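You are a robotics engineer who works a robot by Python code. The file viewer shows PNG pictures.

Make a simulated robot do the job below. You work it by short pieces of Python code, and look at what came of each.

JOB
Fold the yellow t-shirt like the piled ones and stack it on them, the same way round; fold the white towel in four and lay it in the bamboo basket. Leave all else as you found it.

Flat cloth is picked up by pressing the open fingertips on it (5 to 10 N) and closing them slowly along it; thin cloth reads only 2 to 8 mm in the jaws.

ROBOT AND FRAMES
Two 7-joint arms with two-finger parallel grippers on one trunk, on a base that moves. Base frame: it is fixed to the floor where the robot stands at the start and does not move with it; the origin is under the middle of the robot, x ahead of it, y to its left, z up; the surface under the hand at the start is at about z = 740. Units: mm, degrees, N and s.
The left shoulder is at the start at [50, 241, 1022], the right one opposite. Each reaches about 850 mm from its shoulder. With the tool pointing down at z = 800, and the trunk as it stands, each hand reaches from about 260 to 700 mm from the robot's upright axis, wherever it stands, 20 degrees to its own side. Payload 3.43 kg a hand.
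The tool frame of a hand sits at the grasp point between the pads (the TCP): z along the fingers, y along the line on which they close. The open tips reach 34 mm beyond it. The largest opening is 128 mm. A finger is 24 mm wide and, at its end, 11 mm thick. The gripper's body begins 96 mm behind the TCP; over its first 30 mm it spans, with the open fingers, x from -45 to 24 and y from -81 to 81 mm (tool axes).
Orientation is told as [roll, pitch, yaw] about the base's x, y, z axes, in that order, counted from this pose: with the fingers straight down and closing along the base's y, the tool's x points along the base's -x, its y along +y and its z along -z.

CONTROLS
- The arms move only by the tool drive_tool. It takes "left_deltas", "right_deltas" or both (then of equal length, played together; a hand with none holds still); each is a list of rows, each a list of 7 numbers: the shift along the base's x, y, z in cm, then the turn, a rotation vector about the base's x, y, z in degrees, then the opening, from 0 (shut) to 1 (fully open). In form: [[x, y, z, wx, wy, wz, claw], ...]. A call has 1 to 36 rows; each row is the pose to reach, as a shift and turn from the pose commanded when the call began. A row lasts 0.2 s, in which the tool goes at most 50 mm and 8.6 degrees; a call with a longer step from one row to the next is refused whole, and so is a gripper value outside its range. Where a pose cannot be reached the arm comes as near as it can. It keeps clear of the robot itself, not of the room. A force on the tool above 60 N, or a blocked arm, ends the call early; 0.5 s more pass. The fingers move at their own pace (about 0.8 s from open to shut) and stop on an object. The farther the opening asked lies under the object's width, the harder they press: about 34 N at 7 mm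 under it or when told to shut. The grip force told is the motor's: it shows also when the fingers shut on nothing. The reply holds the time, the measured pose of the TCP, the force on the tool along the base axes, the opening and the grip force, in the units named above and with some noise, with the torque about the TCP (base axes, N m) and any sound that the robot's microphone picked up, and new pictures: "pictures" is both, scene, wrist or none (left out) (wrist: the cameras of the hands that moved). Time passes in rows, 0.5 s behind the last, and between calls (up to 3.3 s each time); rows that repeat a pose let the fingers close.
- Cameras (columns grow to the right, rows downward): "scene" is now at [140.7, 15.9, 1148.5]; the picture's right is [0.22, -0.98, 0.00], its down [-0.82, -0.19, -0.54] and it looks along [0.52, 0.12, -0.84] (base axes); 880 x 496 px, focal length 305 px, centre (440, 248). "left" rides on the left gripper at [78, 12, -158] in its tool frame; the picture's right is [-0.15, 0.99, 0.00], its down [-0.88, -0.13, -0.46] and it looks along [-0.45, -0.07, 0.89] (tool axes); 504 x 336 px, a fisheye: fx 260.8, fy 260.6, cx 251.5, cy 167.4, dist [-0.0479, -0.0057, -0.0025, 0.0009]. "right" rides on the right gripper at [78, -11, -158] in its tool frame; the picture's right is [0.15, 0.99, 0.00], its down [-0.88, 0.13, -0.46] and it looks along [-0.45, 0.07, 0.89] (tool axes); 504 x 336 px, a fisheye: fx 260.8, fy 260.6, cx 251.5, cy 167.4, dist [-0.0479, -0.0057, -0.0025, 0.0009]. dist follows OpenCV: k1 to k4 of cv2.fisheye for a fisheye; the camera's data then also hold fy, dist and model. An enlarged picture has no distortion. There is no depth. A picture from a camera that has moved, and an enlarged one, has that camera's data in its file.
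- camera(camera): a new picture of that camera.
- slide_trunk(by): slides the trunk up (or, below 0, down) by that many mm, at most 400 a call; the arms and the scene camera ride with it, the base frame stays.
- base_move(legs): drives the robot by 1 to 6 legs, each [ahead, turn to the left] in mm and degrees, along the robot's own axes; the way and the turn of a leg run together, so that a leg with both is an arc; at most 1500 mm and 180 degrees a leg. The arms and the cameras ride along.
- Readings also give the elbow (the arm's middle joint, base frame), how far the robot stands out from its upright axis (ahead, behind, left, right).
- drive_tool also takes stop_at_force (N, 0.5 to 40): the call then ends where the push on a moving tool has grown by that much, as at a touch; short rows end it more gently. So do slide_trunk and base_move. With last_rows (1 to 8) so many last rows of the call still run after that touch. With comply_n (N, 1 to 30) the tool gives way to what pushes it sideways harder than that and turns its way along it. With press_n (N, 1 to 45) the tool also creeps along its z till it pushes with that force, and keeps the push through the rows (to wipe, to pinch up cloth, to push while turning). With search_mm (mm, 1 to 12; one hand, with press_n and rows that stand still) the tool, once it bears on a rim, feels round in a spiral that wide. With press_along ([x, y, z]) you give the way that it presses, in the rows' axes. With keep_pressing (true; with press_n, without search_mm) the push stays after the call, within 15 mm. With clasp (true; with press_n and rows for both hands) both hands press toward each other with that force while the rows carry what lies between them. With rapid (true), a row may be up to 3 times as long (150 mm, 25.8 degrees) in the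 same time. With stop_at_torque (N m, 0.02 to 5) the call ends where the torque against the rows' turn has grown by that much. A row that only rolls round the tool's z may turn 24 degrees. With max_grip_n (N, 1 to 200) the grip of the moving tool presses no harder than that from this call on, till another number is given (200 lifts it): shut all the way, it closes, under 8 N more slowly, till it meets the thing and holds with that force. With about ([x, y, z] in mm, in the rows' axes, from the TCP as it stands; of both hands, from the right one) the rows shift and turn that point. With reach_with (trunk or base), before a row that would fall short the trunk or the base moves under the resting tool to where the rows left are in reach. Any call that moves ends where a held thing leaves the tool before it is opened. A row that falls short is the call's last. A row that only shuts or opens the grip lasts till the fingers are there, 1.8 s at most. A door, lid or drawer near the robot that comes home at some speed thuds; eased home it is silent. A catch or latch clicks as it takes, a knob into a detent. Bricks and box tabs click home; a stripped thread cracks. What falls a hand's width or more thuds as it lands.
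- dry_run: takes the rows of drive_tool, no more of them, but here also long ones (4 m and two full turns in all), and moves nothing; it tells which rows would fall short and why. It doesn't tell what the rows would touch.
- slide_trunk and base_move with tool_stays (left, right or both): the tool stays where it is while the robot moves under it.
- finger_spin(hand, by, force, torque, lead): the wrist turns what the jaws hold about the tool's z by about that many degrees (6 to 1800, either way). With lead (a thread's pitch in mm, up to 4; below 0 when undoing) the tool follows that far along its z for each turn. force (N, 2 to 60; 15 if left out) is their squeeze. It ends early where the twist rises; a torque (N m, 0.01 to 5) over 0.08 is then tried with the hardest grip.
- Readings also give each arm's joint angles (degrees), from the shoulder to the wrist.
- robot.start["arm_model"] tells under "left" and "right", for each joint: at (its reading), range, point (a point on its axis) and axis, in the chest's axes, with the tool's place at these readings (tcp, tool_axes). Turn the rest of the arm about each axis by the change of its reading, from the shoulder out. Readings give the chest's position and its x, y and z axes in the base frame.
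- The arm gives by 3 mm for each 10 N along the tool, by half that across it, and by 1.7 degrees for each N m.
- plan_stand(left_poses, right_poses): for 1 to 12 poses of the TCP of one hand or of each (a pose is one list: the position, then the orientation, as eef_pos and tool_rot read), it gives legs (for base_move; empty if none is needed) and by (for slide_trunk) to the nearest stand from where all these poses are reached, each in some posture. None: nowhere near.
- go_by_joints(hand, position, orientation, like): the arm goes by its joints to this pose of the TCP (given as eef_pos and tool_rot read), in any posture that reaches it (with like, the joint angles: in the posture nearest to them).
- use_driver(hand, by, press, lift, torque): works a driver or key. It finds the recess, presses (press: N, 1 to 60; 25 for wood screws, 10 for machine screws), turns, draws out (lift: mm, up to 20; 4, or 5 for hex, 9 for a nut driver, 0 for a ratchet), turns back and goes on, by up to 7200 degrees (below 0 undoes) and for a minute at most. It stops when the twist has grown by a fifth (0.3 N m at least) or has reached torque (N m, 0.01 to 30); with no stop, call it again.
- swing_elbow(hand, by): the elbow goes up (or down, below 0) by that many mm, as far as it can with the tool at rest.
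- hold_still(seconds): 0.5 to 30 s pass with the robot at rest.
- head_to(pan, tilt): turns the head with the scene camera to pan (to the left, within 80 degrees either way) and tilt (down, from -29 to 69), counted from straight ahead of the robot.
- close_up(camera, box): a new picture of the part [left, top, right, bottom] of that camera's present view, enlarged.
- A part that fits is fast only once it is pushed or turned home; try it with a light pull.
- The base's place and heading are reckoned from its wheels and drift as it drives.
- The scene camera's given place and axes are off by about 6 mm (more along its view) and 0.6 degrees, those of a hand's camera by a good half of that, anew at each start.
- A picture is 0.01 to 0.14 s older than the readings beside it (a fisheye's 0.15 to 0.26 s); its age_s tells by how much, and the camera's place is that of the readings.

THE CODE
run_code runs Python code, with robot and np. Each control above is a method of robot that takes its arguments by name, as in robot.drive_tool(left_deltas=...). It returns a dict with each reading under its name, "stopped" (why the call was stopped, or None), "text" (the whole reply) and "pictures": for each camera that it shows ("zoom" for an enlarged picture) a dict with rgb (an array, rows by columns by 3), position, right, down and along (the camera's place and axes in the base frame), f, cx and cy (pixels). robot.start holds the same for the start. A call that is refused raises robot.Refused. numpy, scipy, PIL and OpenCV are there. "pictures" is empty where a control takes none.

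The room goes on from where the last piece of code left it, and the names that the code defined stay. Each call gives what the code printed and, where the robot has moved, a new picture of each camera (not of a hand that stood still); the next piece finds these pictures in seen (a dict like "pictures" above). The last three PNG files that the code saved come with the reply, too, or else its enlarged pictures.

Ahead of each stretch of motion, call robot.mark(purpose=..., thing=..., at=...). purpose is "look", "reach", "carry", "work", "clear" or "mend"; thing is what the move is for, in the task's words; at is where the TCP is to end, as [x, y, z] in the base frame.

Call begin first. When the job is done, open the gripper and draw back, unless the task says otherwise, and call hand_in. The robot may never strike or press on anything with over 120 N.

Request:
begin()

```text
The code runs in /workdir/runs/start0.
t: 0.0
left_eef_pos: [503.0, 342.4, 921.2]
left_tool_rot: [0.0, 0.0, 0.0]
left_wrist_force: [0.0, 0.0, 0.0]
left_wrist_torque: [0.0, 0.0, 0.0]
left_opening: 128.1
left_grasp_force: 0.0
left_joint angles: [117.5, 51.8, -106.5, 83.0, 105.9, -97.5, 29.8]
left_elbow: [236.0, 473.0, 1113.0]
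right_eef_pos: [501.6, -82.7, 899.7]
right_tool_rot: [0.0, 0.0, 0.0]
right_wrist_force: [0.0, 0.0, 0.0]
right_wrist_torque: [0.0, 0.0, 0.0]
right_opening: 128.1
right_grasp_force: 0.2
right_joint angles: [102.7, 20.6, -88.0, 80.4, -79.3, 98.4, -119.2]
right_elbow: [340.0, -332.0, 1089.0]
trunk travel left (down, up): [-194.0, 207.0]
robot x, y, heading: [1.0, 3.6, 0.0]
stands out: [550.0, 280.0, 540.0, 390.0]
chest position: [0.0, 0.0, 1022.3]
chest axes: [[1.0, 0.0, 0.0], [0.0, 1.0, 0.0], [0.0, 0.0, 1.0]]
head pan, tilt: [12.7, 57.6]
at 0 s; pictures: scene, right, left
```

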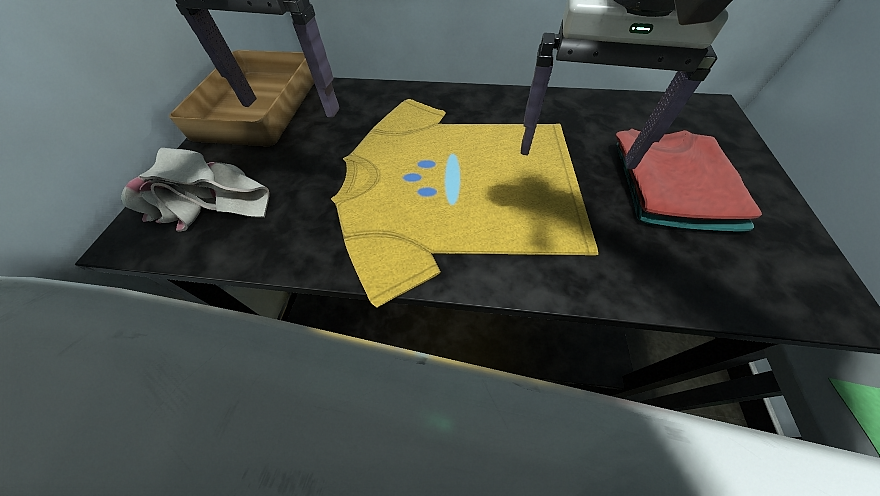

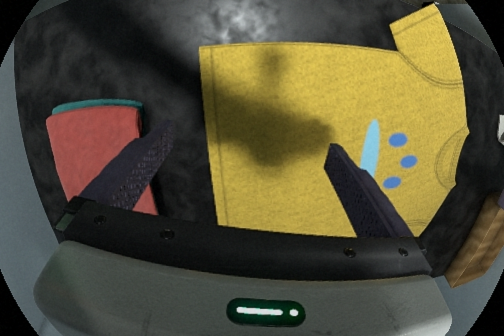

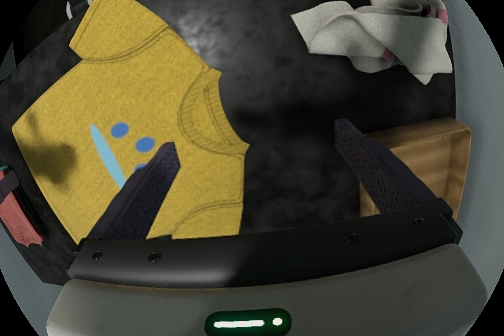

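```python
from PIL import Image
import json
print(robot.start.keys())
print(robot.start['arm_model'])
for k,v in robot.start['pictures'].items():
    print(k,{a:b for a,b in v.items() if a!='rgb'})
r1=robot.close_up(camera='scene',box=[590,105,790,245])
r2=robot.close_up(camera='scene',box=[100,125,300,245])
r3=robot.close_up(camera='scene',box=[310,80,630,320])
for i,r in enumerate([r1,r2,r3]):
    p=r['pictures']['zoom']
    print({a:b for a,b in p.items() if a!='rgb'},p['rgb'].shape)
```

```text
dict_keys(['stopped', 'text', 't', 'left_eef_pos', 'left_tool_rot', 'left_wrist_force', 'left_wrist_torque', 'left_opening', 'left_grasp_force', 'left_joint angles', 'left_elbow', 'right_eef_pos', 'right_tool_rot', 'right_wrist_force', 'right_wrist_torque', 'right_opening', 'right_grasp_force', 'right_joint angles', 'right_elbow', 'trunk travel left (down, up)', 'robot x, y, heading', 'stands out', 'chest position', 'chest axes', 'head pan, tilt', 'pictures', 'arm_model'])
{'left': {'at': [117.49, 51.85, -106.48, 83.01, 105.9, -97.49, 29.75], 'range': [[-66.0, 170.0], [-23.0, 147.0], [-147.0, 147.0], [2.0, 144.0], [-164.0, 164.0], [-115.0, 115.0], [-172.0, 172.0]], 'point': [[50.0, 176.8, 0.0], [50.0, 241.2, 0.0], [101.0, 314.3, 26.5], [235.9, 473.1, 90.3], [327.4, 442.9, 108.3], [503.0, 342.5, 134.8], [503.0, 342.4, 79.8]], 'axis': [[0.0, -1.0, 0.0], [-0.4615, 0.0, 0.8871], [-0.548, -0.7864, -0.2851], [0.2446, 0.1753, -0.9536], [-0.8607, 0.4922, -0.1303], [-0.4965, -0.868, 0.0004], [0.0002, 0.0004, 1.0]], 'slides': [False, False, False, False, False, False, False], 'tcp': [503.0, 342.4, -101.2], 'tool_axes': [[-1.0, 0.0003, 0.0002], [0.0003, 1.0, -0.0004], [-0.0002, -0.0004, -1.0]]}, 'right': {'at': [102.74, 20.6, -87.98, 80.39, -79.28, 98.35, -119.22], 'range': [[-66.0, 170.0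], [-23.0, 147.0], [-147.0, 147.0], [2.0, 144.0], [-164.0, 164.0], [-115.0, 115.0], [-172.0, 172.0]], 'point': [[50.0, -176.7, 0.0], [50.0, -241.1, 0.0], [134.9, -273.9, 19.2], [339.7, -331.5, 66.2], [403.0, -258.7, 83.8], [501.5, -82.5, 113.4], [501.5, -82.5, 58.4]], 'axis': [[0.0, -1.0, 0.0], [0.2206, 0.0, -0.9754], [0.913, -0.3519, 0.2065], [-0.2325, -0.033, 0.972], [0.4829, 0.8636, 0.1449], [-0.8728, 0.4882, -0.0008], [0.0005, -0.0007, -1.0]], 'slides': [False, False, False, False, False, False, False], 'tcp': [501.6, -82.7, -122.6], 'tool_axes': [[-1.0, 0.0, -0.0005], [0.0, 1.0, -0.0007], [0.0005, -0.0007, -1.0]]}}
scene {'position': array([ 140.7,   15.9, 1148.5]), 'right': array([ 0.2193, -0.9756,  0.    ]), 'down': array([-0.8235, -0.1851, -0.5362]), 'along': array([ 0.5231,  0.1176, -0.8441]), 'f': 304.9, 'cx': 440.0, 'cy': 248.0, 'age_s': 0.121}
right {'position': array([ 423.7,  -94.1, 1058.4]), 'right': array([-1.472e-01,  9.891e-01, -5.000e-04]), 'down': array([0.8812, 0.1313, 0.4541]), 'along': array([ 0.4492,  0.0665, -0.8909]), 'f': 260.8, 'cx': 251.5, 'cy': 167.4, 'fy': 260.6, 'dist': array([-0.0479, -0.0057, -0.0025,  0.0009]), 'model': 'fisheye', 'age_s': 0.181}
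left {'position': array([ 425.2,  353.8, 1079.4]), 'right': array([ 1.457e-01,  9.893e-01, -8.000e-04]), 'down': array([ 0.8816, -0.1296,  0.4539]), 'along': array([ 0.4489, -0.0669, -0.8911]), 'f': 260.8, 'cx': 251.5, 'cy': 167.4, 'fy': 260.6, 'dist': array([-0.0479, -0.0057, -0.0025,  0.0009]), 'model': 'fisheye', 'age_s': 0.245}
{'position': array([ 140.7,   15.9, 1148.5]), 'right': array([ 0.2193, -0.9756,  0.    ]), 'down': array([-0.8235, -0.1851, -0.5362]), 'along': array([ 0.5231,  0.1176, -0.8441]), 'f': 1080.2, 'cx': -445.7, 'cy': 506.6, 'age_s': 0.121} (496, 880, 3)
{'position': array([ 140.7,   15.9, 1148.5]), 'right': array([ 0.2193, -0.9756,  0.    ]), 'down': array([-0.8235, -0.1851, -0.5362]), 'along': array([ 0.5231,  0.1176, -0.8441]), 'f': 1260.3, 'cx': 1432.0, 'cy': 508.4, 'age_s': 0.121} (496, 880, 3)
{'position': array([ 140.7,   15.9, 1148.5]), 'right': array([ 0.2193, -0.9756,  0.    ]), 'down': array([-0.8235, -0.1851, -0.5362]), 'along': array([ 0.5231,  0.1176, -0.8441]), 'f': 630.1, 'cx': 378.0, 'cy': 347.2, 'age_s': 0.121} (496, 880, 3)
at 0 s; pictures: 002_zoom.png, 003_zoom.png, 004_zoom.png
```

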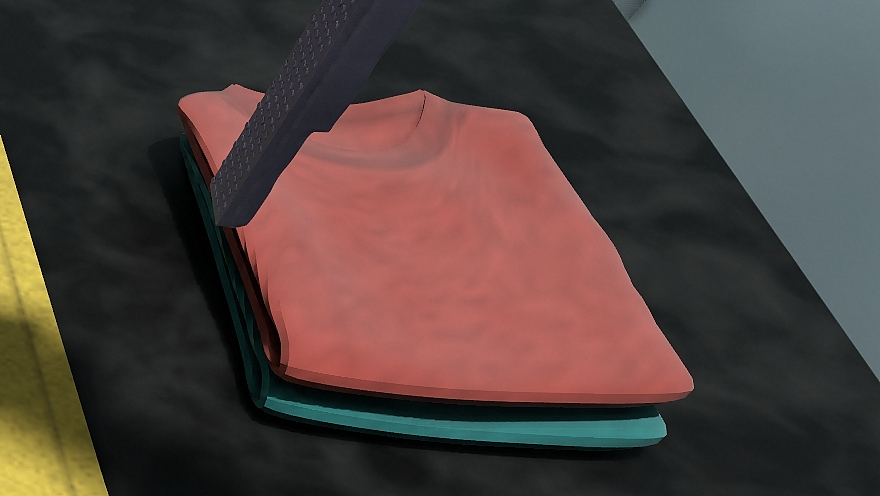

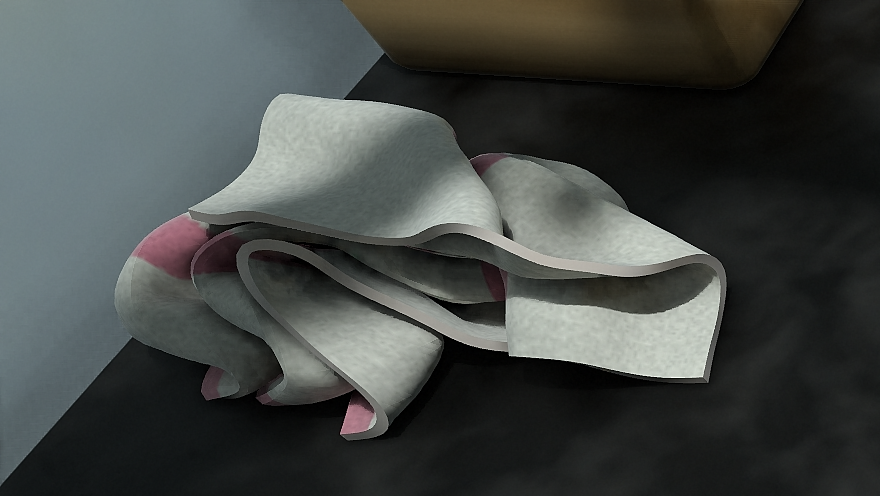

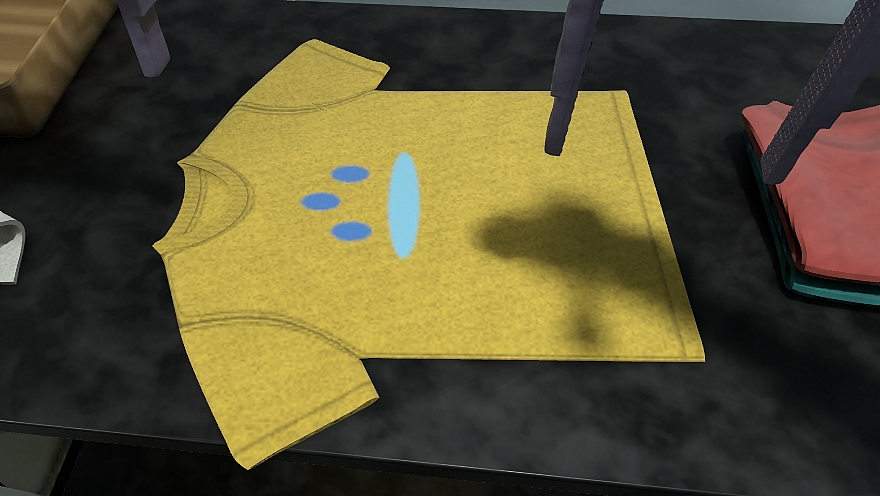

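```python
import cv2
from PIL import Image, ImageDraw
def ray(p,u,v):
    x=(u-p['cx'])/p['f']; y=(v-p['cy'])/p.get('fy',p['f'])
    if p.get('model')=='fisheye':
        td=np.hypot(x,y); k=p['dist']; th=td
        for _ in range(20):
            th=th-(th*(1+k[0]*th**2+k[1]*th**4+k[2]*th**6+k[3]*th**8)-td)/(1+3*k[0]*th**2+5*k[1]*th**4+7*k[2]*th**6+9*k[3]*th**8)
        s=np.sin(th)/max(td,1e-9)
        d=np.array(p['right'])*x*s+np.array(p['down'])*y*s+np.array(p['along'])*np.cos(th)
    else:
        d=np.array(p['right'])*x+np.array(p['down'])*y+np.array(p['along'])
    return np.array(p['position'],float),d/np.linalg.norm(d)
def onz(p,u,v,z=740):
    o,d=ray(p,u,v); return o+d*(z-o[2])/d[2]
def proj(p,P):
    P=np.asarray(P,float)-np.array(p['position'])
    x=P@np.array(p['right']);y=P@np.array(p['down']);z=P@np.array(p['along'])
    if p.get('model')=='fisheye':
        r=np.hypot(x,y); th=np.arctan2(r,z); k=p['dist']
        td=th*(1+k[0]*th**2+k[1]*th**4+k[2]*th**6+k[3]*th**8)
        s=td/np.maximum(r,1e-9)
        return p['cx']+p['f']*x*s,p['cy']+p['fy']*y*s
    z=np.where(z>1,z,np.nan)
    return p['cx']+p['f']*x/z,p['cy']+p['f']*y/z
def tri(*obs):
    A=np.zeros((3,3));b=np.zeros(3)
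    rs=[ray(*o) for o in obs]
    for o,d in rs:
        M=np.eye(3)-np.outer(d,d);A+=M;b+=M@o
    P=np.linalg.solve(A,b)
    return P.round(1),[round(float(np.linalg.norm((np.eye(3)-np.outer(d,d))@(P-o))),1) for o,d in rs]
def ortho(p,xr=(150,900),yr=(-700,800),z=740,s=1.0,grid=100,name=None,pts=None):
    xs=np.arange(xr[1],xr[0],-1/s);ys=np.arange(yr[1],yr[0],-1/s)
    X,Y=np.meshgrid(xs,ys,indexing='ij')
    u,v=proj(p,np.stack([X,Y,np.full_like(X,z)],-1))
    im=cv2.remap(np.ascontiguousarray(p['rgb']),np.nan_to_num(u,nan=-9).astype(np.float32),np.nan_to_num(v,nan=-9).astype(np.float32),cv2.INTER_CUBIC)
    I=Image.fromarray(im);D=ImageDraw.Draw(I,'RGBA')
    if grid:
        for x in range(int(np.ceil(xr[0]/grid))*grid,int(xr[1])+1,grid):
            D.line([(0,(xr[1]-x)*s),(I.width,(xr[1]-x)*s)],fill=(0,255,255,70));D.text((2,(xr[1]-x)*s),str(x),fill=(0,255,255,255))
        for y in range(int(np.ceil(yr[0]/grid))*grid,int(yr[1])+1,grid):
            D.line([((yr[1]-y)*s,0),((yr[1]-y)*s,I.height)],fill=(0,255,255,70));D.text(((yr[1]-y)*s+2,2),str(y),fill=(0,255,255,255))
    if pts is not None:
        for q in pts:
            a,b=(yr[1]-q[1])*s,(xr[1]-q[0])*s
            D.ellipse([a-3,b-3,a+3,b+3],outline=(255,0,0,255))
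    if name: I.save(name)
    return I
S0=robot.start['pictures']['scene'];L0=robot.start['pictures']['left'];R0=robot.start['pictures']['right']
Zp,Zt,Zs=[r['pictures']['zoom'] for r in (r1,r2,r3)]
ortho(S0,name='o1.png',s=1.0)
ortho(R0,name='o2.png',xr=(200,750),yr=(-550,400),s=1.3)
ortho(L0,name='o3.png',xr=(200,750),yr=(-100,800),s=1.3)
```

```text
at 0 s; pictures: o1.png, o2.png, o3.png
```

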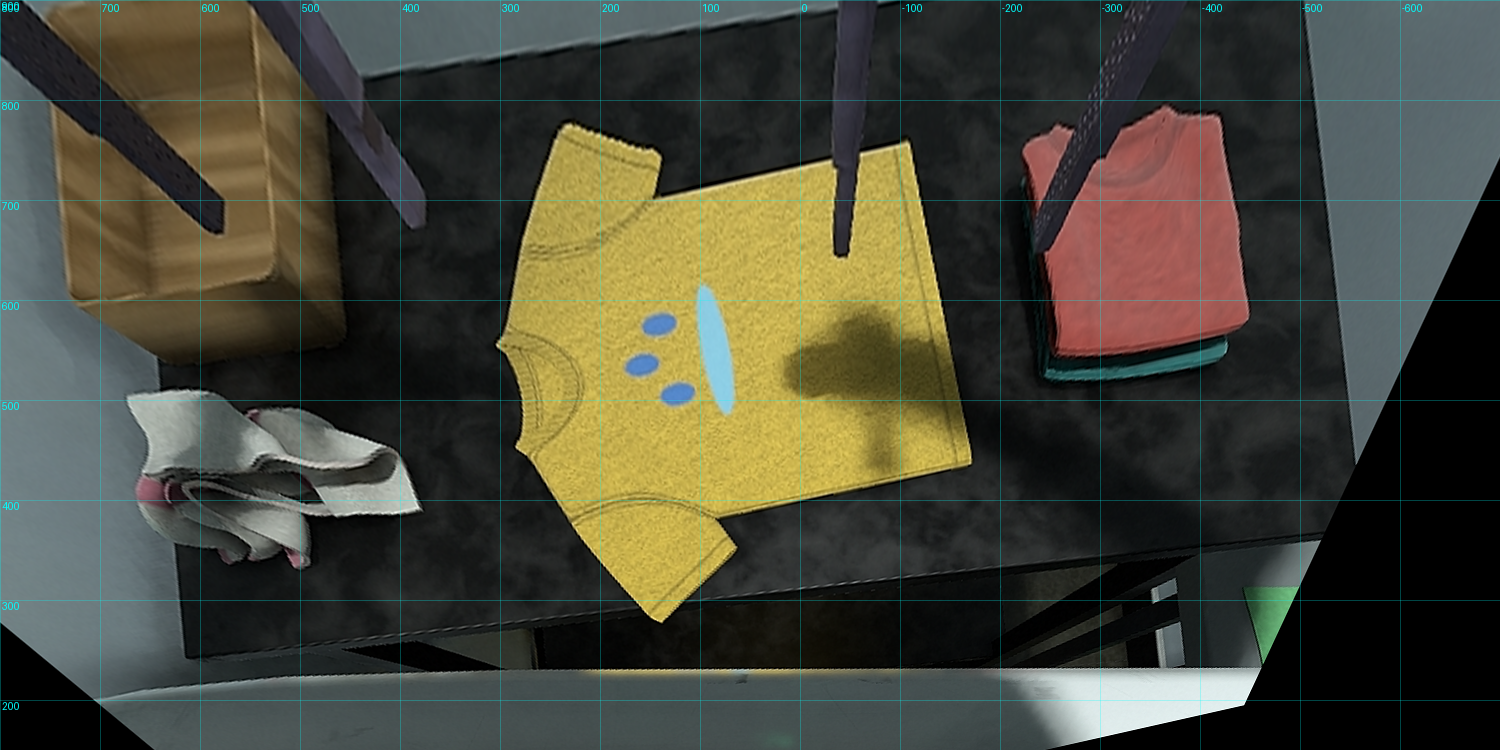

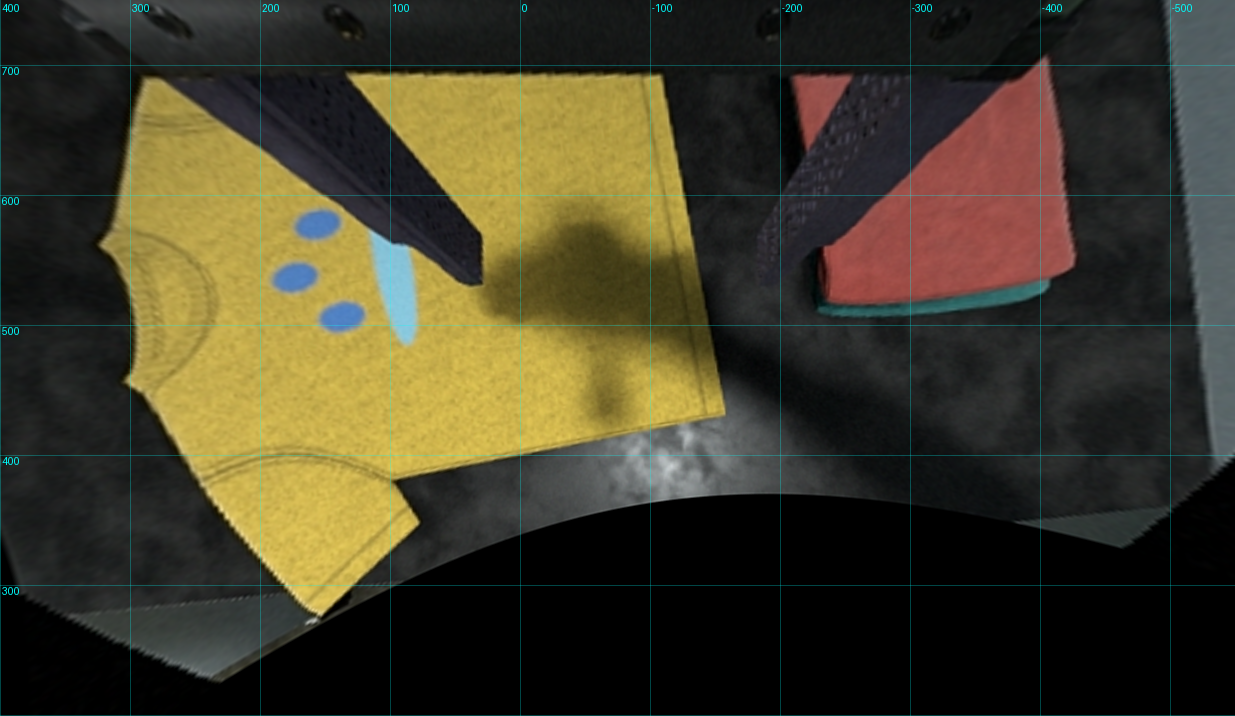

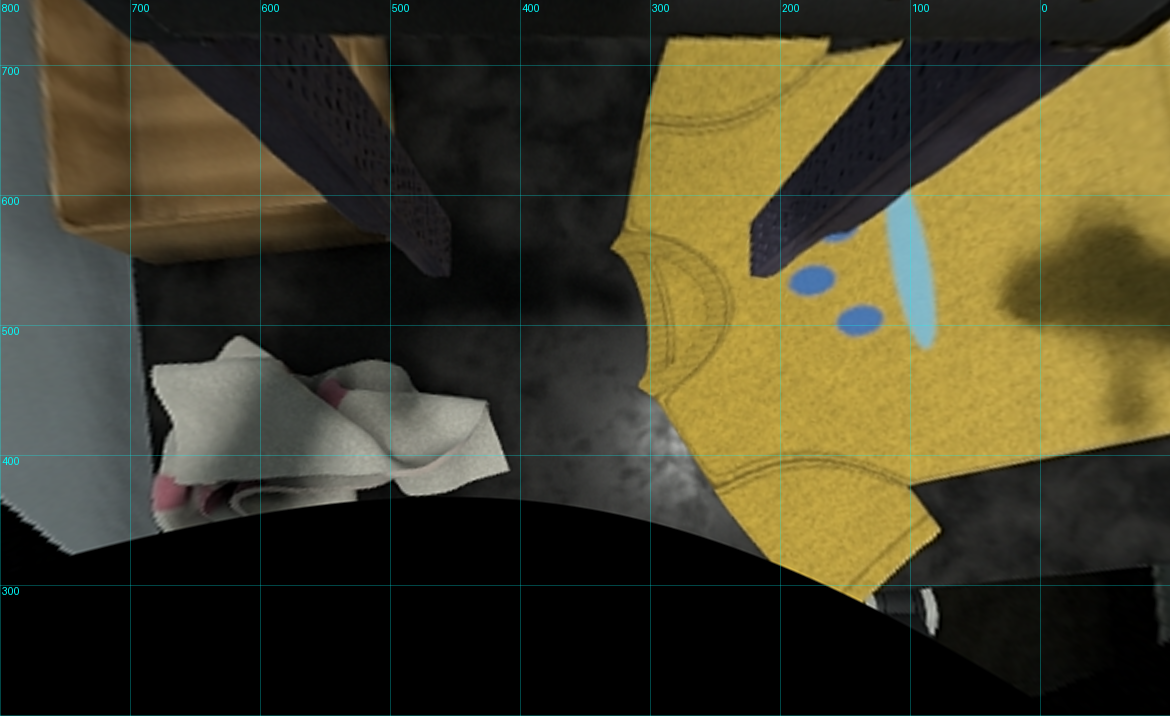

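```python
a=robot.close_up(camera='scene',box=[605,150,705,240])
b=robot.close_up(camera='scene',box=[640,120,740,180])
c=robot.close_up(camera='right',box=[30,85,180,225])
```

```text
at 0 s; pictures: 005_zoom.png, 006_zoom.png, 007_zoom.png
```

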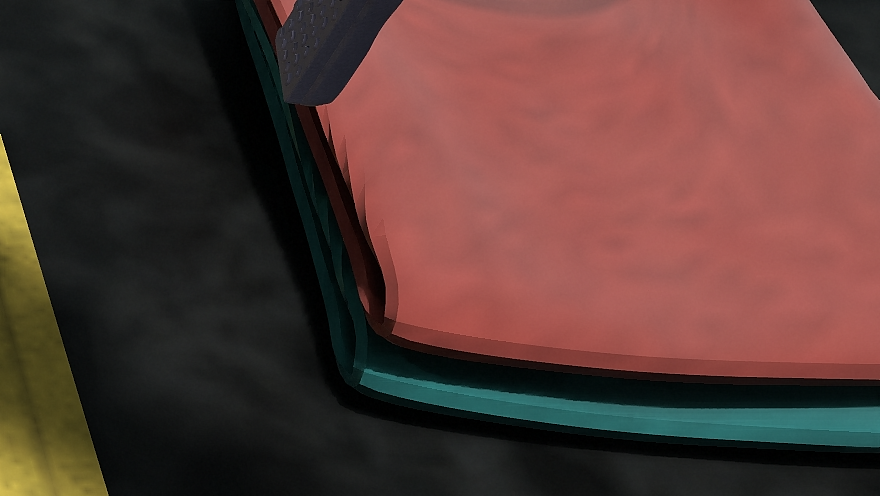

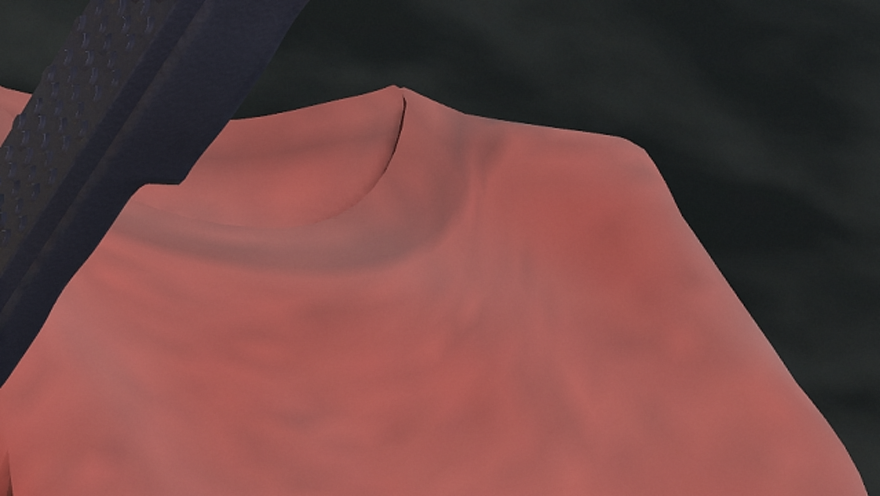

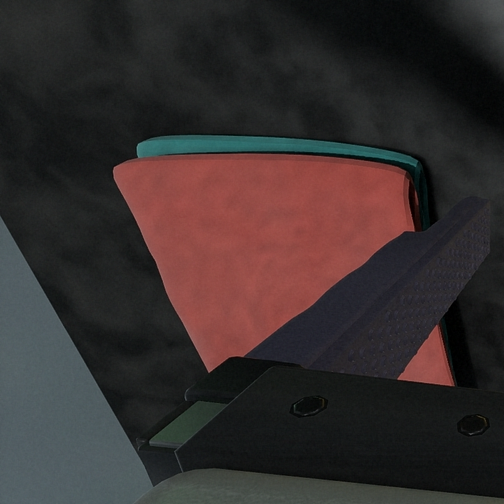

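```python
ZR=robot.close_up(camera='right',box=[180,0,480,250])['pictures']['zoom']
ZL=robot.close_up(camera='left',box=[0,0,270,250])['pictures']['zoom']
ZLt=robot.close_up(camera='left',box=[280,0,470,120])['pictures']['zoom']
for p in (ZR,ZL,ZLt): print({a:b for a,b in p.items() if a!='rgb'},p['rgb'].shape)
```

```text
{'position': array([ 423.7,  -94.1, 1058.4]), 'right': array([-1.472e-01,  9.891e-01, -5.000e-04]), 'down': array([0.8812, 0.1313, 0.4541]), 'along': array([ 0.4492,  0.0665, -0.8909]), 'f': 189.7, 'cx': 96.9, 'cy': 406.7, 'age_s': 0.181} (504, 504, 3)
{'position': array([ 425.2,  353.8, 1079.4]), 'right': array([ 1.457e-01,  9.893e-01, -8.000e-04]), 'down': array([ 0.8816, -0.1296,  0.4539]), 'along': array([ 0.4489, -0.0669, -0.8911]), 'f': 183.9, 'cx': 394.2, 'cy': 394.2, 'age_s': 0.245} (504, 504, 3)
{'position': array([ 425.2,  353.8, 1079.4]), 'right': array([ 1.457e-01,  9.893e-01, -8.000e-04]), 'down': array([ 0.8816, -0.1296,  0.4539]), 'along': array([ 0.4489, -0.0669, -0.8911]), 'f': 247.8, 'cx': -27.7, 'cy': 531.3, 'age_s': 0.245} (504, 504, 3)
at 0 s; pictures: 008_zoom.png, 009_zoom.png, 010_zoom.png
```

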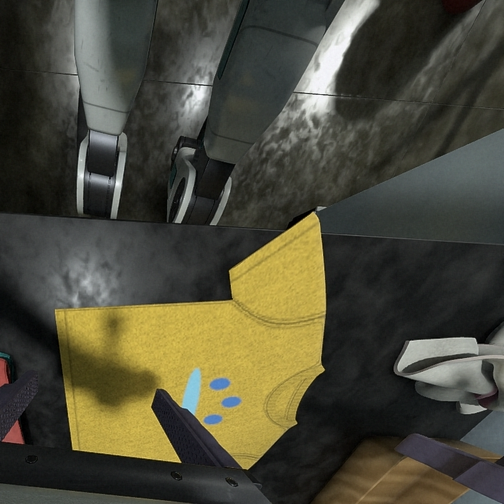

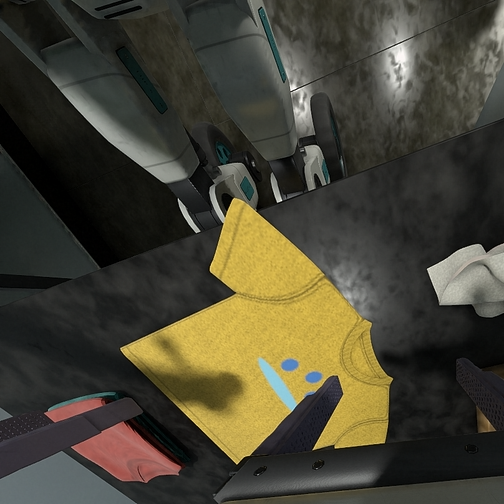

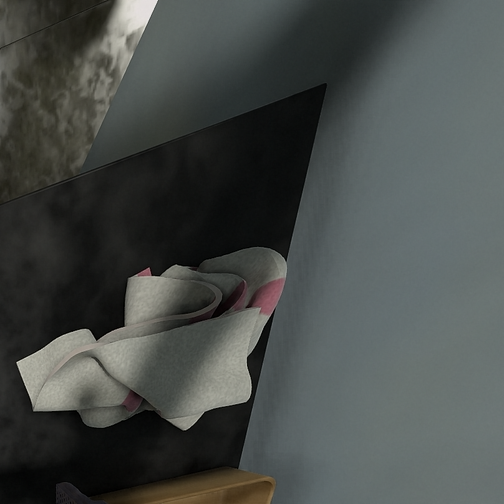

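```python
def show(p,name,k=2,crop=None):
    I=Image.fromarray(p['rgb'])
    if crop: I=I.crop(crop)
    I.resize((I.width*k,I.height*k),Image.BICUBIC).save(name)
show(S0,'a.png',2)
show(L0,'b.png',3)
show(R0,'c.png',3)
```

```text
at 0 s; pictures: a.png, b.png, c.png
```

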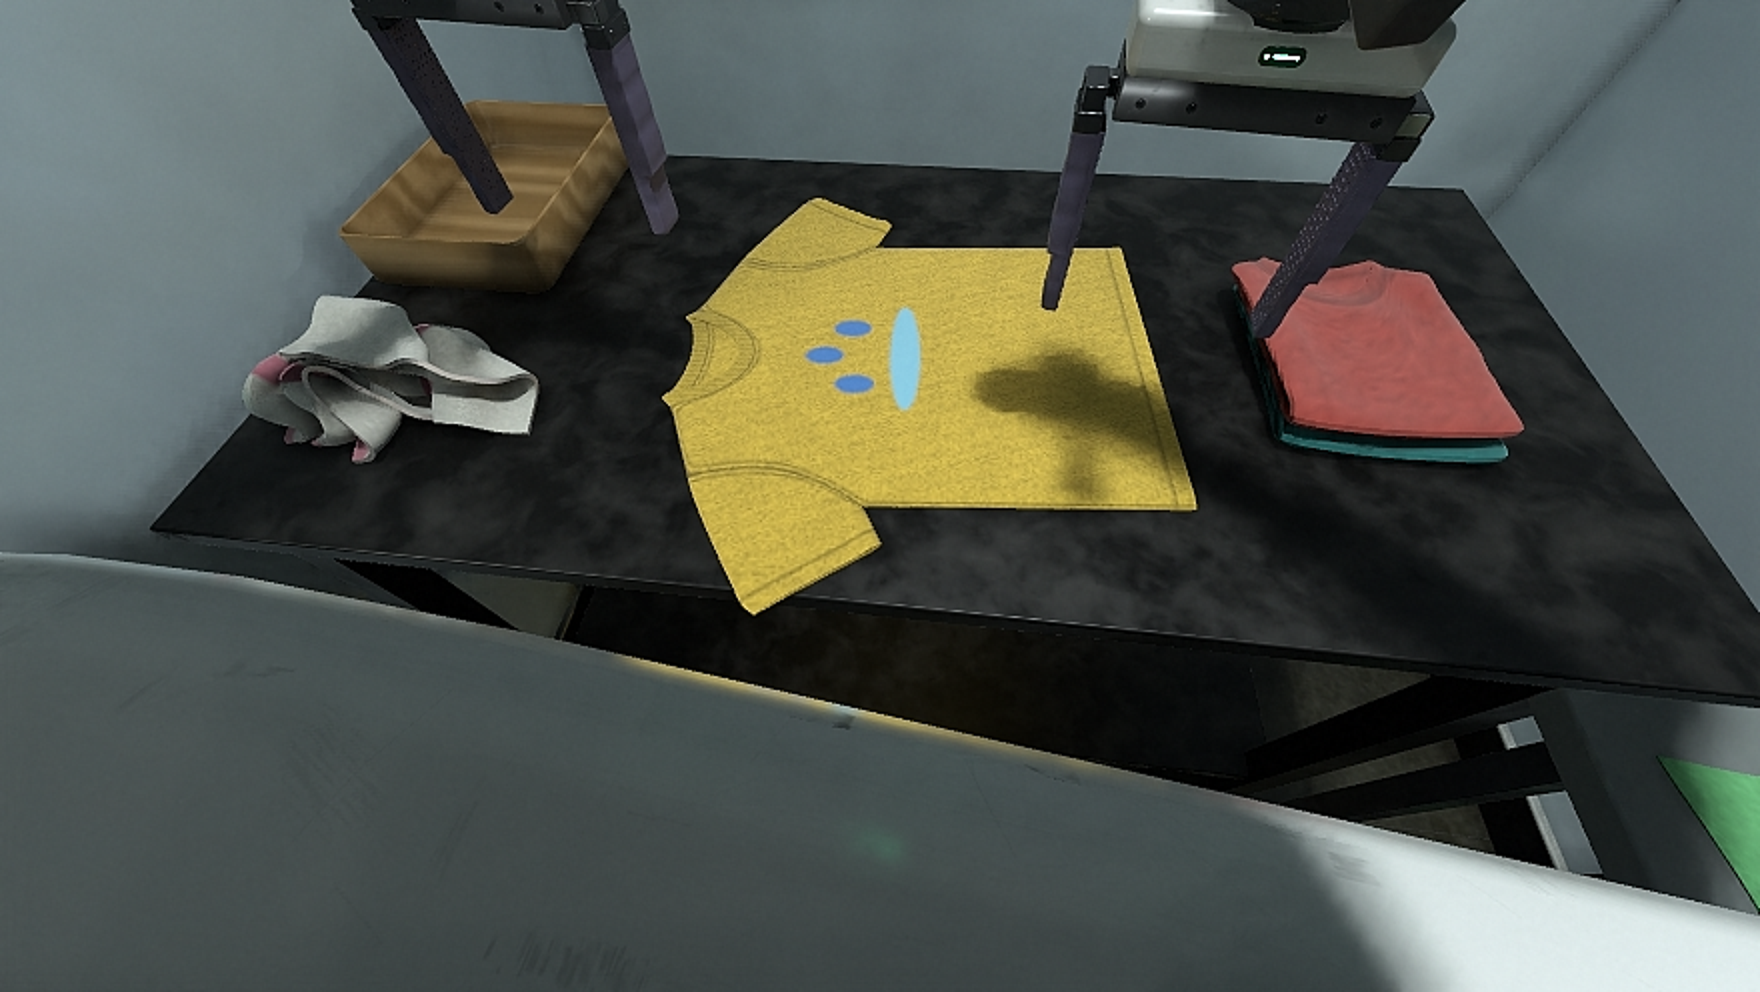

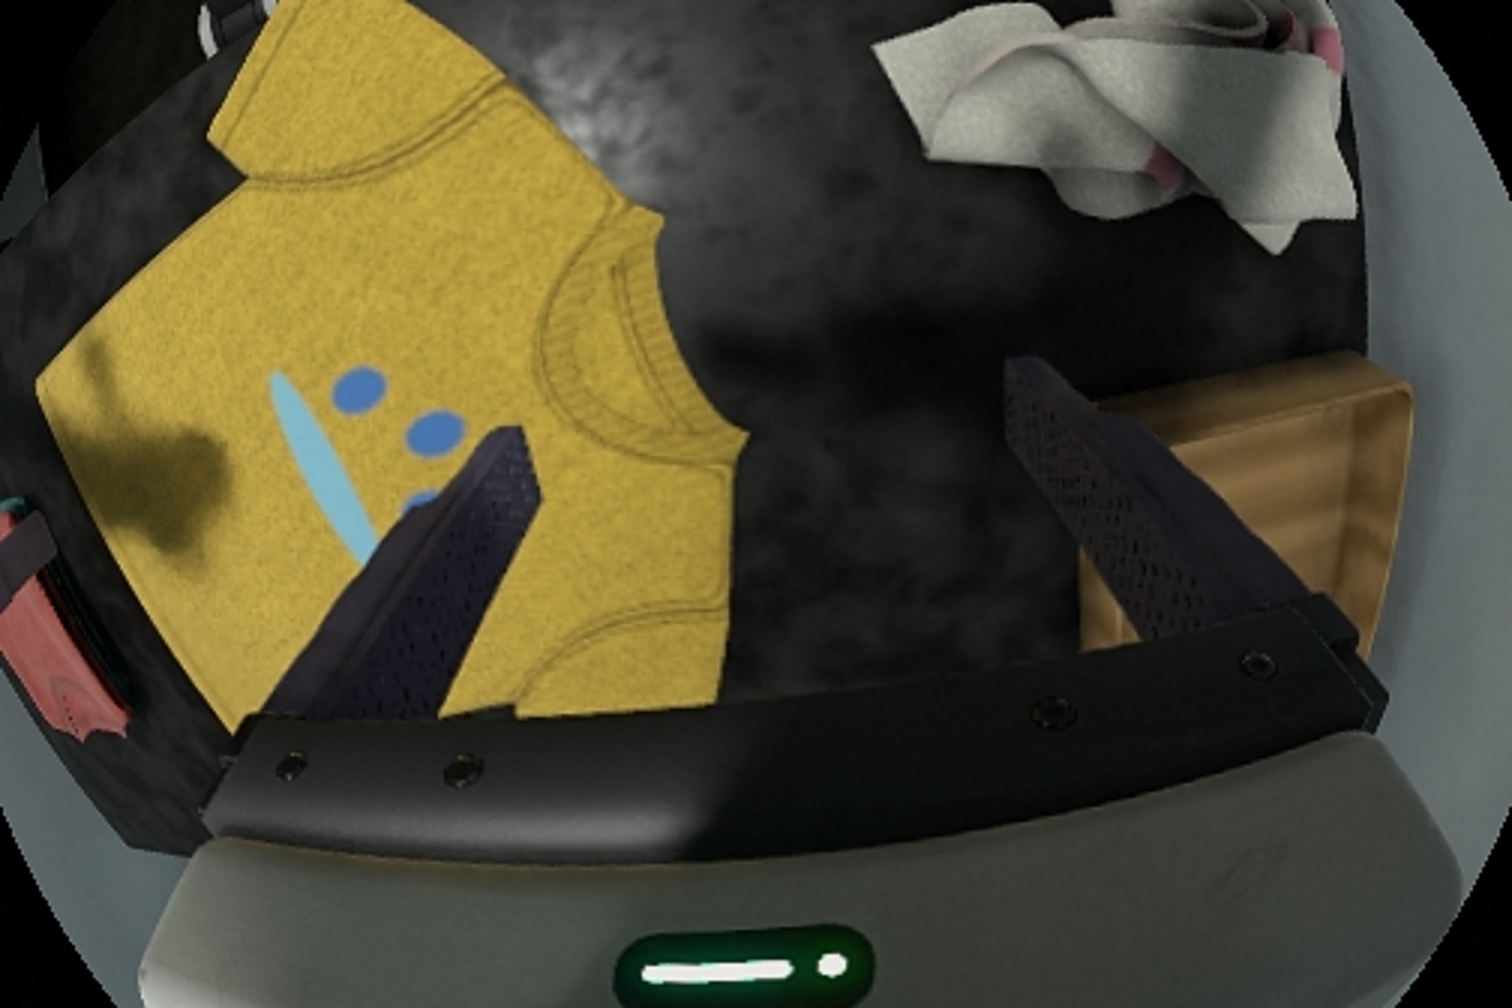

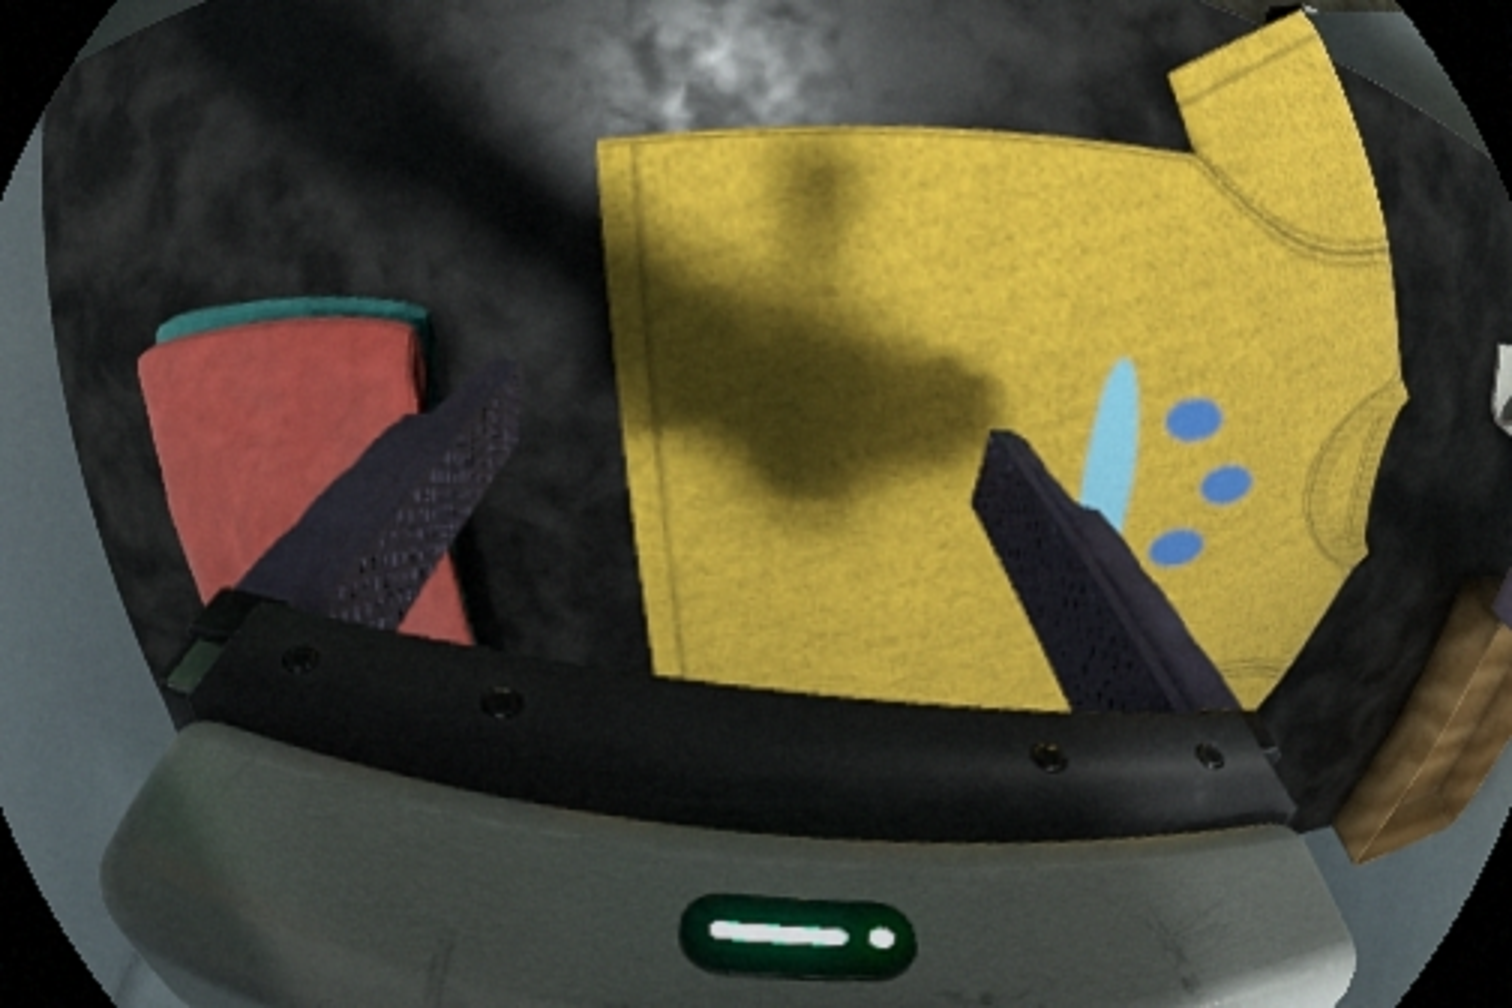

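```python
from scipy.spatial.transform import Rotation as Rot
from scipy.optimize import least_squares
def corr(p,c):
    q=dict(p);M=np.stack([p['right'],p['down'],p['along']],1).astype(float)
    q['position']=np.array(p['position'],float)+M@c[:3]
    M2=M@Rot.from_rotvec(np.radians(c[3:6])).as_matrix()
    q['right'],q['down'],q['along']=M2[:,0],M2[:,1],M2[:,2]
    return q
# name: list of (cam id, picture, u, v)
OB={
'dotN':[('S',S0,854/2,384/2),('L',L0,359/3,390/3),('R',R0,1194/3,419/3)],
'dotM':[('S',S0,824/2,355/2),('L',L0,435/3,433/3),('R',R0,1226/3,484/3)],
'dotF':[('S',S0,853/2,328/2),('R',R0,1176/3,547/3)],
'ell':[('S',S0,905/2,411/2),('L',L0,275/3,371/3),('R',R0,1126/3,357/3)],
'hemN':[('S',S0,1196/2,510/2),('L',L0,35/3,384/3),('R',R0,597/3,141/3)],
'pitN':[('S',S0,865/2,507/2),('L',L0,247/3,177/3),('R',R0,1195/3,153/3)],
'slN1':[('S',S0,882/2,544/2),('L',L0,207/3,137/3),('R',R0,1168/3,74/3)],
'colN':[('S',S0,662/2,398/2),('L',L0,664/3,217/3),('R',R0,1408/3,398/3)],
'colF':[('S',S0,686/2,316/2),('L',L0,750/3,433/3),('R',R0,1368/3,552/3)],
'towel':[('S',S0,530/2,434/2),('L',L0,871/3,46/3)],
'tabNL':[('S',S0,150/2,529/2),('L',ZLt,326,84)],
'tabFR':[('S',S0,1462/2,189/2),('L',L0,130/3,846/3)],
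}
names=list(OB)
P0=np.array([onz(*OB[n][0][1:])[:2] for n in names])
def tips(pos):
    return [np.array(pos)+[0,s*69.5,-34] for s in (1,-1)]
TL=tips([503.0,342.4,921.2]);TR=tips([501.6,-82.7,899.7])
FT=[('S',S0,TL[0],499/2,204/2),('S',S0,TL[1],666/2,225/2),('S',S0,TR[0],1052/2,297/2),('S',S0,TR[1],1262/2,325/2)]
def res(x):
    C={'S':x[:6],'L':x[6:12],'R':x[12:18]};z=x[18];P=x[19:].reshape(-1,2);r=[]
    for n,pp in zip(names,P):
        for c,p,u,v in OB[n]:
            a,b=proj(corr(p,C[c]),[pp[0],pp[1],z+(0 if n.startswith('tab') else 2)]);r+=[(a-u)/0.6,(b-v)/0.6]
    for c,p,T,u,v in FT:
        a,b=proj(corr(p,C[c]),T);r+=[(a-u)/2,(b-v)/2]
    r+=list(x[:3]/6)+list(x[3:6]/0.6)+list(x[6:9]/3)+list(x[9:12]/0.35)+list(x[12:15]/3)+list(x[15:18]/0.35)+[(z-740)/8]
    return np.array(r)
x0=np.r_[np.zeros(18),740,P0.ravel()]
s=least_squares(res,x0)
print(s.x[:19].round(2));print(res(s.x).round(1))
for n,pp in zip(names,s.x[19:].reshape(-1,2)):print(n,pp.round(0))
for c,p,T,u,v in FT: print(np.round(proj(p,T),1),u,v)
CAL={'scene':s.x[:6],'left':s.x[6:12],'right':s.x[12:18]}
```

```text
[-8.2400e+00 -1.0800e+00 -7.6100e+00  1.7000e-01 -1.0000e+00  6.9000e-01
 -2.2000e+00  8.3000e-01  3.1600e+00 -2.0000e-01  2.0000e-02 -3.0000e-02
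 -2.7000e-01 -6.0000e-02 -3.7000e-01 -1.7000e-01  1.4000e-01 -8.0000e-02
  7.3802e+02]
[ 0.6  0.4  0.5 -0.   0.2  0.1  1.   0.4  0.8 -0.1  0.2 -0.   0.2  0.4
  0.2  0.3 -0.4 -0.1 -0.  -0.1 -0.4 -0.1  0.2 -1.1 -0.6 -0.9  0.1 -0.1
 -0.7 -0.  -0.5  0.7  0.  -0.3 -0.   1.6  1.   0.8 -0.3  0.6  0.2 -0.6
  0.1 -0.   0.1 -0.5 -0.6  0.3 -0.4  0.2  0.   0.3 -0.4  0.3 -0.2  0.4
 -0.1 -1.2 -0.2 -0.3 -0.3 -0.6 -1.2 -0.1  0.2 -0.1  0.2 -0.3  0.1  0.4
 -0.2  0.  -1.4 -0.2 -1.3  0.3 -1.7  1.2 -0.7  0.3  1.1 -0.6  0.1 -0.1
 -0.1 -0.  -0.1 -0.5  0.4 -0.2 -0.2]
dotN [507. 139.]
dotM [537. 176.]
dotF [579. 158.]
ell [485.  88.]
hemN [ 433. -157.]
pitN [380. 100.]
slN1 [349.  78.]
colN [457. 308.]
colF [562. 329.]
towel [393. 405.]
tabNL [243. 663.]
tabFR [ 946. -477.]
[235.1  93.4] 249.5 102.0
[321.4 105.5] 333.0 112.5
[517.3 147.2] 526.0 148.5
[621.8 162.4] 631.0 162.5
at 0 s; pictures: none, as the robot has not moved
```

```python
np.set_printoptions(suppress=True,precision=1,linewidth=160)
def C(p,cam='scene'): return corr(p,CAL[cam])
ZT=739
ortho(C(S0),name='o1.png',s=1.0,z=ZT+1,xr=(200,980),yr=(-620,800))
cz=C(Zs)
SH={n:onz(cz,u,v,ZT+1)[:2] for n,(u,v) in dict(hemN=(705,361),hemF=(627,91),pitN=(360,358),pitF=(375,91),slN1=(379,398),slN2=(247,470),slF1=(390,66),slF2=(313,39),colN=(152,245),colF=(177,162),shN=(180,329),shF=(237,104)).items()}
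hm=(SH['hemN']+SH['hemF'])/2;cm=(SH['colN']+SH['colF'])/2
ax=(cm-hm)/np.linalg.norm(cm-hm);nx=np.array([ax[1],-ax[0]])
print(hm,cm,np.degrees(np.arctan2(ax[1],ax[0])),np.linalg.norm(cm-hm))
for n,q in SH.items():print(n,q,'along %.0f across %.0f'%((q-hm)@ax,(q-hm)@nx))
print('pile near right corner',tri((C(S0),1523/2,429/2),(C(R0,'right'),139/3,358/3)))
print('pile near left corner',tri((C(S0),1293/2,420/2),(C(R0,'right'),408/3,330/3)))
print('collar R',tri((C(S0),1371/2,260/2),(C(L0,'left'),80/3,741/3)))
print('collar L',tri((C(S0),1266/2,258/2),(C(L0,'left'),126/3,738/3)))
print('basket NL',tri((C(S0),342/2,234/2),(C(L0,'left'),1412/3,388/3)))
for z in (765,775):
  print(z,[onz(C(Zp),u,v,z)[:2] for u,v in [(283,368),(693,385),(528,114),(180,98),(233,85),(422,90)]])
for n,(u,v) in dict(NL=(150,529),NR=(1759,697),FR=(1462,189),F=(680,157),R=(1759,597)).items(): print(n,onz(C(S0),u/2,v/2,ZT))
```

```text
[ 594.3 -126. ] [509.3 318.4] 100.82545677630034 452.46718693712694
hemN [ 432.2 -156.8] along 0 across -165
hemF [756.3 -95.2] along -0 across 165
pitN [380.6 101.4] along 263 across -167
pitF [706.5 163.3] along 263 across 165
slN1 [349.5  79.4] along 248 across -202
slN2 [274.9 157.3] along 338 across -260
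slF1 [752.5 156.9] along 248 across 209
slF2 [786.1 254.1] along 337 across 260
colN [456.7 308.5] along 453 across -54
colF [561.9 328.3] along 452 across 54
shN [377.4 249.6] along 410 across -142
shF [657.9 300.5] along 407 across 143
pile near right corner (array([ 533.9, -389. ,  774.2]), [1.2, 1.2])
pile near left corner (array([ 513. , -223.2,  770. ]), [0.3, 0.3])
collar R (array([ 737.5, -322. ,  770.6]), [0.2, 0.2])
collar L (array([ 728.7, -227.3,  766.4]), [0.6, 0.6])
basket NL (array([555.9, 685.2, 791.5]), [2.6, 2.6])
765 [array([ 520.1, -225.1]), array([ 546.2, -401.1]), array([ 733.2, -376.5]), array([ 711.9, -195.5]), array([ 729.3, -225. ]), array([ 744.3, -325.4])]
775 [array([ 510.2, -218.7]), array([ 535.6, -390.3]), array([ 717.9, -366.3]), array([ 697.2, -189.9]), array([ 714.1, -218.7]), array([ 728.7, -316.5])]
NL [242.  660.1 739. ]
NR [ 359.8 -503.4  739. ]
FR [ 942.5 -476.   739. ]
F [841.9 451.7 739. ]
R [ 438.9 -539.4  739. ]
at 0 s; pictures: o1.png
```

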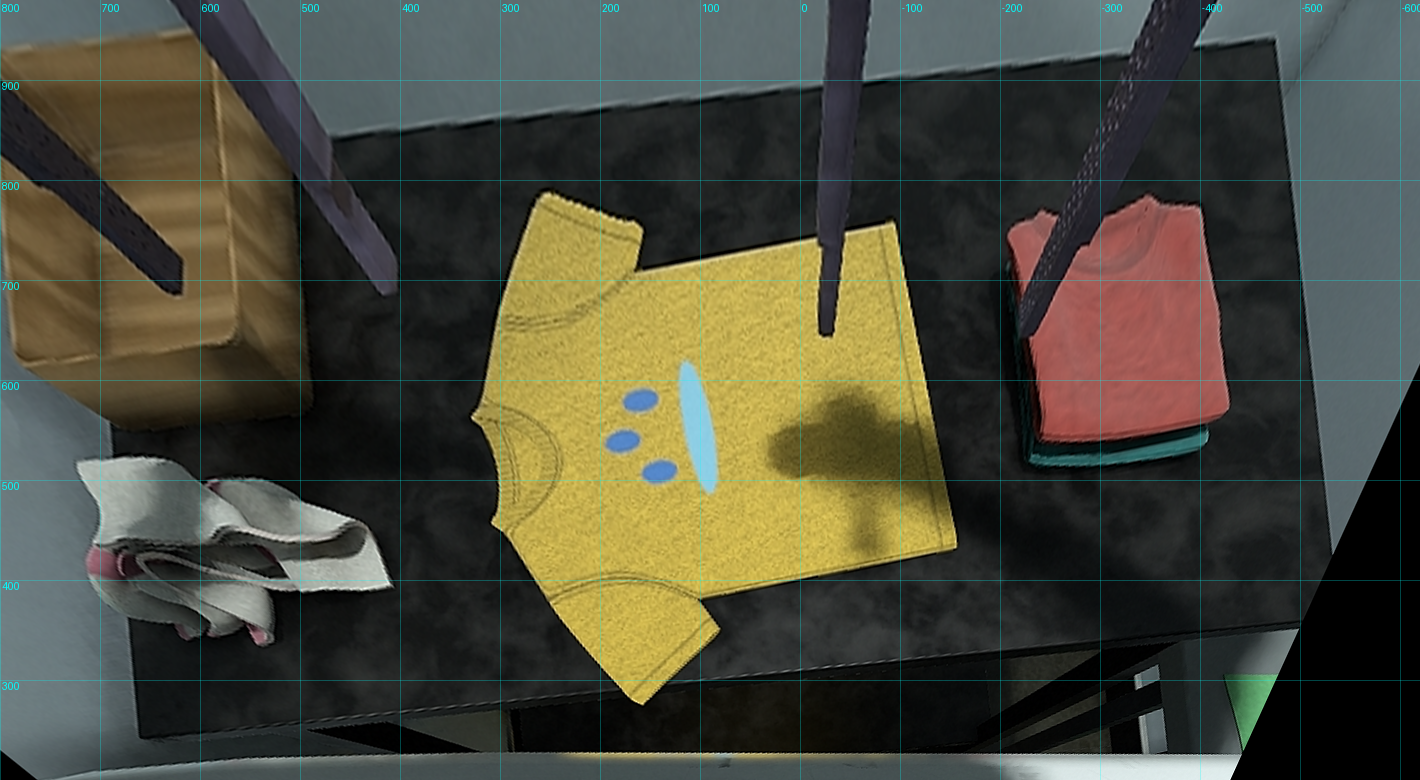

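```python
from scipy.spatial.transform import Slerp
ST={'last':robot.start}
def upd(r):
    if 'left_eef_pos' in r or 'right_eef_pos' in r:
        d=dict(ST['last']);d.update({k:v for k,v in r.items() if k!='pictures'});ST['last']=d
    return r
def cur(h):
    r=ST['last'];return np.array(r[h+'_eef_pos'],float),Rot.from_euler('xyz',r[h+'_tool_rot'],degrees=True),r[h+'_opening']/128.
def RY(yaw,tilt=0,tdir=0):
    # yaw about z, then lean the fingers by tilt degrees so that they point toward heading tdir
    a=np.radians(tdir);axis=np.array([np.sin(a),-np.cos(a),0])
    return Rot.from_rotvec(axis*np.radians(tilt))*Rot.from_euler('z',yaw,degrees=True)
def zax(R): return R.apply([0,0,-1])
def tcp(tip,R): return np.array(tip,float)-34*zax(R)
def tipof(h):
    p,R,o=cur(h);return p+34*zax(R)
def plan(W,step=35,rstep=7.5,start=None,nmin=None):
    # W: {hand:[(tcp,R,open),...]} equal counts; returns poses per row
    hs=list(W);prev={h:(start[h] if start else cur(h)) for h in hs};out={h:[] for h in hs}
    for i in range(len(W[hs[0]])):
        n=1 if nmin is None else nmin[i]
        for h in hs:
            p,R,o=W[h][i];p0,R0_,o0=prev[h]
            n=max(n,int(np.ceil(np.linalg.norm(np.array(p)-p0)/step)),int(np.ceil(np.degrees((R*R0_.inv()).magnitude())/rstep)))
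        for h in hs:
            p,R,o=W[h][i];p0,R0_,o0=prev[h];rv=(R*R0_.inv()).as_rotvec()
            for k in range(1,n+1):
                t=k/n;out[h].append((p0+(np.array(p)-p0)*t,Rot.from_rotvec(rv*t)*R0_,o0+(o-o0)*t))
            prev[h]=(np.array(p,float),R,o)
    return out
def rows(P):
    kw={}
    for h,L in P.items():
        p0,R0_,_=cur(h)
        kw[h+'_deltas']=[[float(x) for x in np.r_[(p-p0)/10,np.degrees((R*R0_.inv()).as_rotvec()),np.clip(o,0,1)]] for p,R,o in L]
    return kw
def brief(r):
    print('stopped:',r['stopped'],'t',r.get('t'))
    for h in('left','right'):
        if h+'_eef_pos' in r: print(h,r[h+'_eef_pos'],r[h+'_tool_rot'],'F',r[h+'_wrist_force'],'open',r[h+'_opening'],'grip',r[h+'_grasp_force'],'elbow',r[h+'_elbow'],'q',r[h+'_joint angles'])
    ex=[l for l in r['text'].split('\n') if not any(l.startswith(k) for k in('left_','right_','t:','trunk travel','stands out','chest axes','head pan'))]
    print(' | '.join(ex))
def go(P,**kw):
    r=upd(robot.drive_tool(**rows(P),**kw));brief(r);return r
def dry(W):
    r=robot.dry_run(**rows(W));print(r['text']);return r
def sp(al,ac): return hm+ax*al+nx*ac
pl=sp(412,-88);pr=sp(18,-88);print(pl,pr)
Y=10.8-90
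Rl=RY(Y);Rr=RY(Y)
for zt in (1000,1050,1100):
  for xl in (270,320):
    print('---',zt,xl)
    dry({'left':[(tcp([*pl,800],Rl),Rl,.35),(tcp([*pl,740],Rl),Rl,.35),(tcp([xl,255,zt],Rl),Rl,0)],
     'right':[(tcp([*pr,800],Rr),Rr,.35),(tcp([*pr,740],Rr),Rr,.35),(tcp([xl+40,-137,zt],Rr),Rr,0)]})
```

```text
[430.4 262.1] [ 504.4 -124.9]
--- 1000 270
every row is in reach
--- 1000 320
every row is in reach
--- 1050 270
every row is in reach
--- 1050 320
every row is in reach
--- 1100 270
every row is in reach
--- 1100 320
every row is in reach
at 0 s; pictures: scene
```

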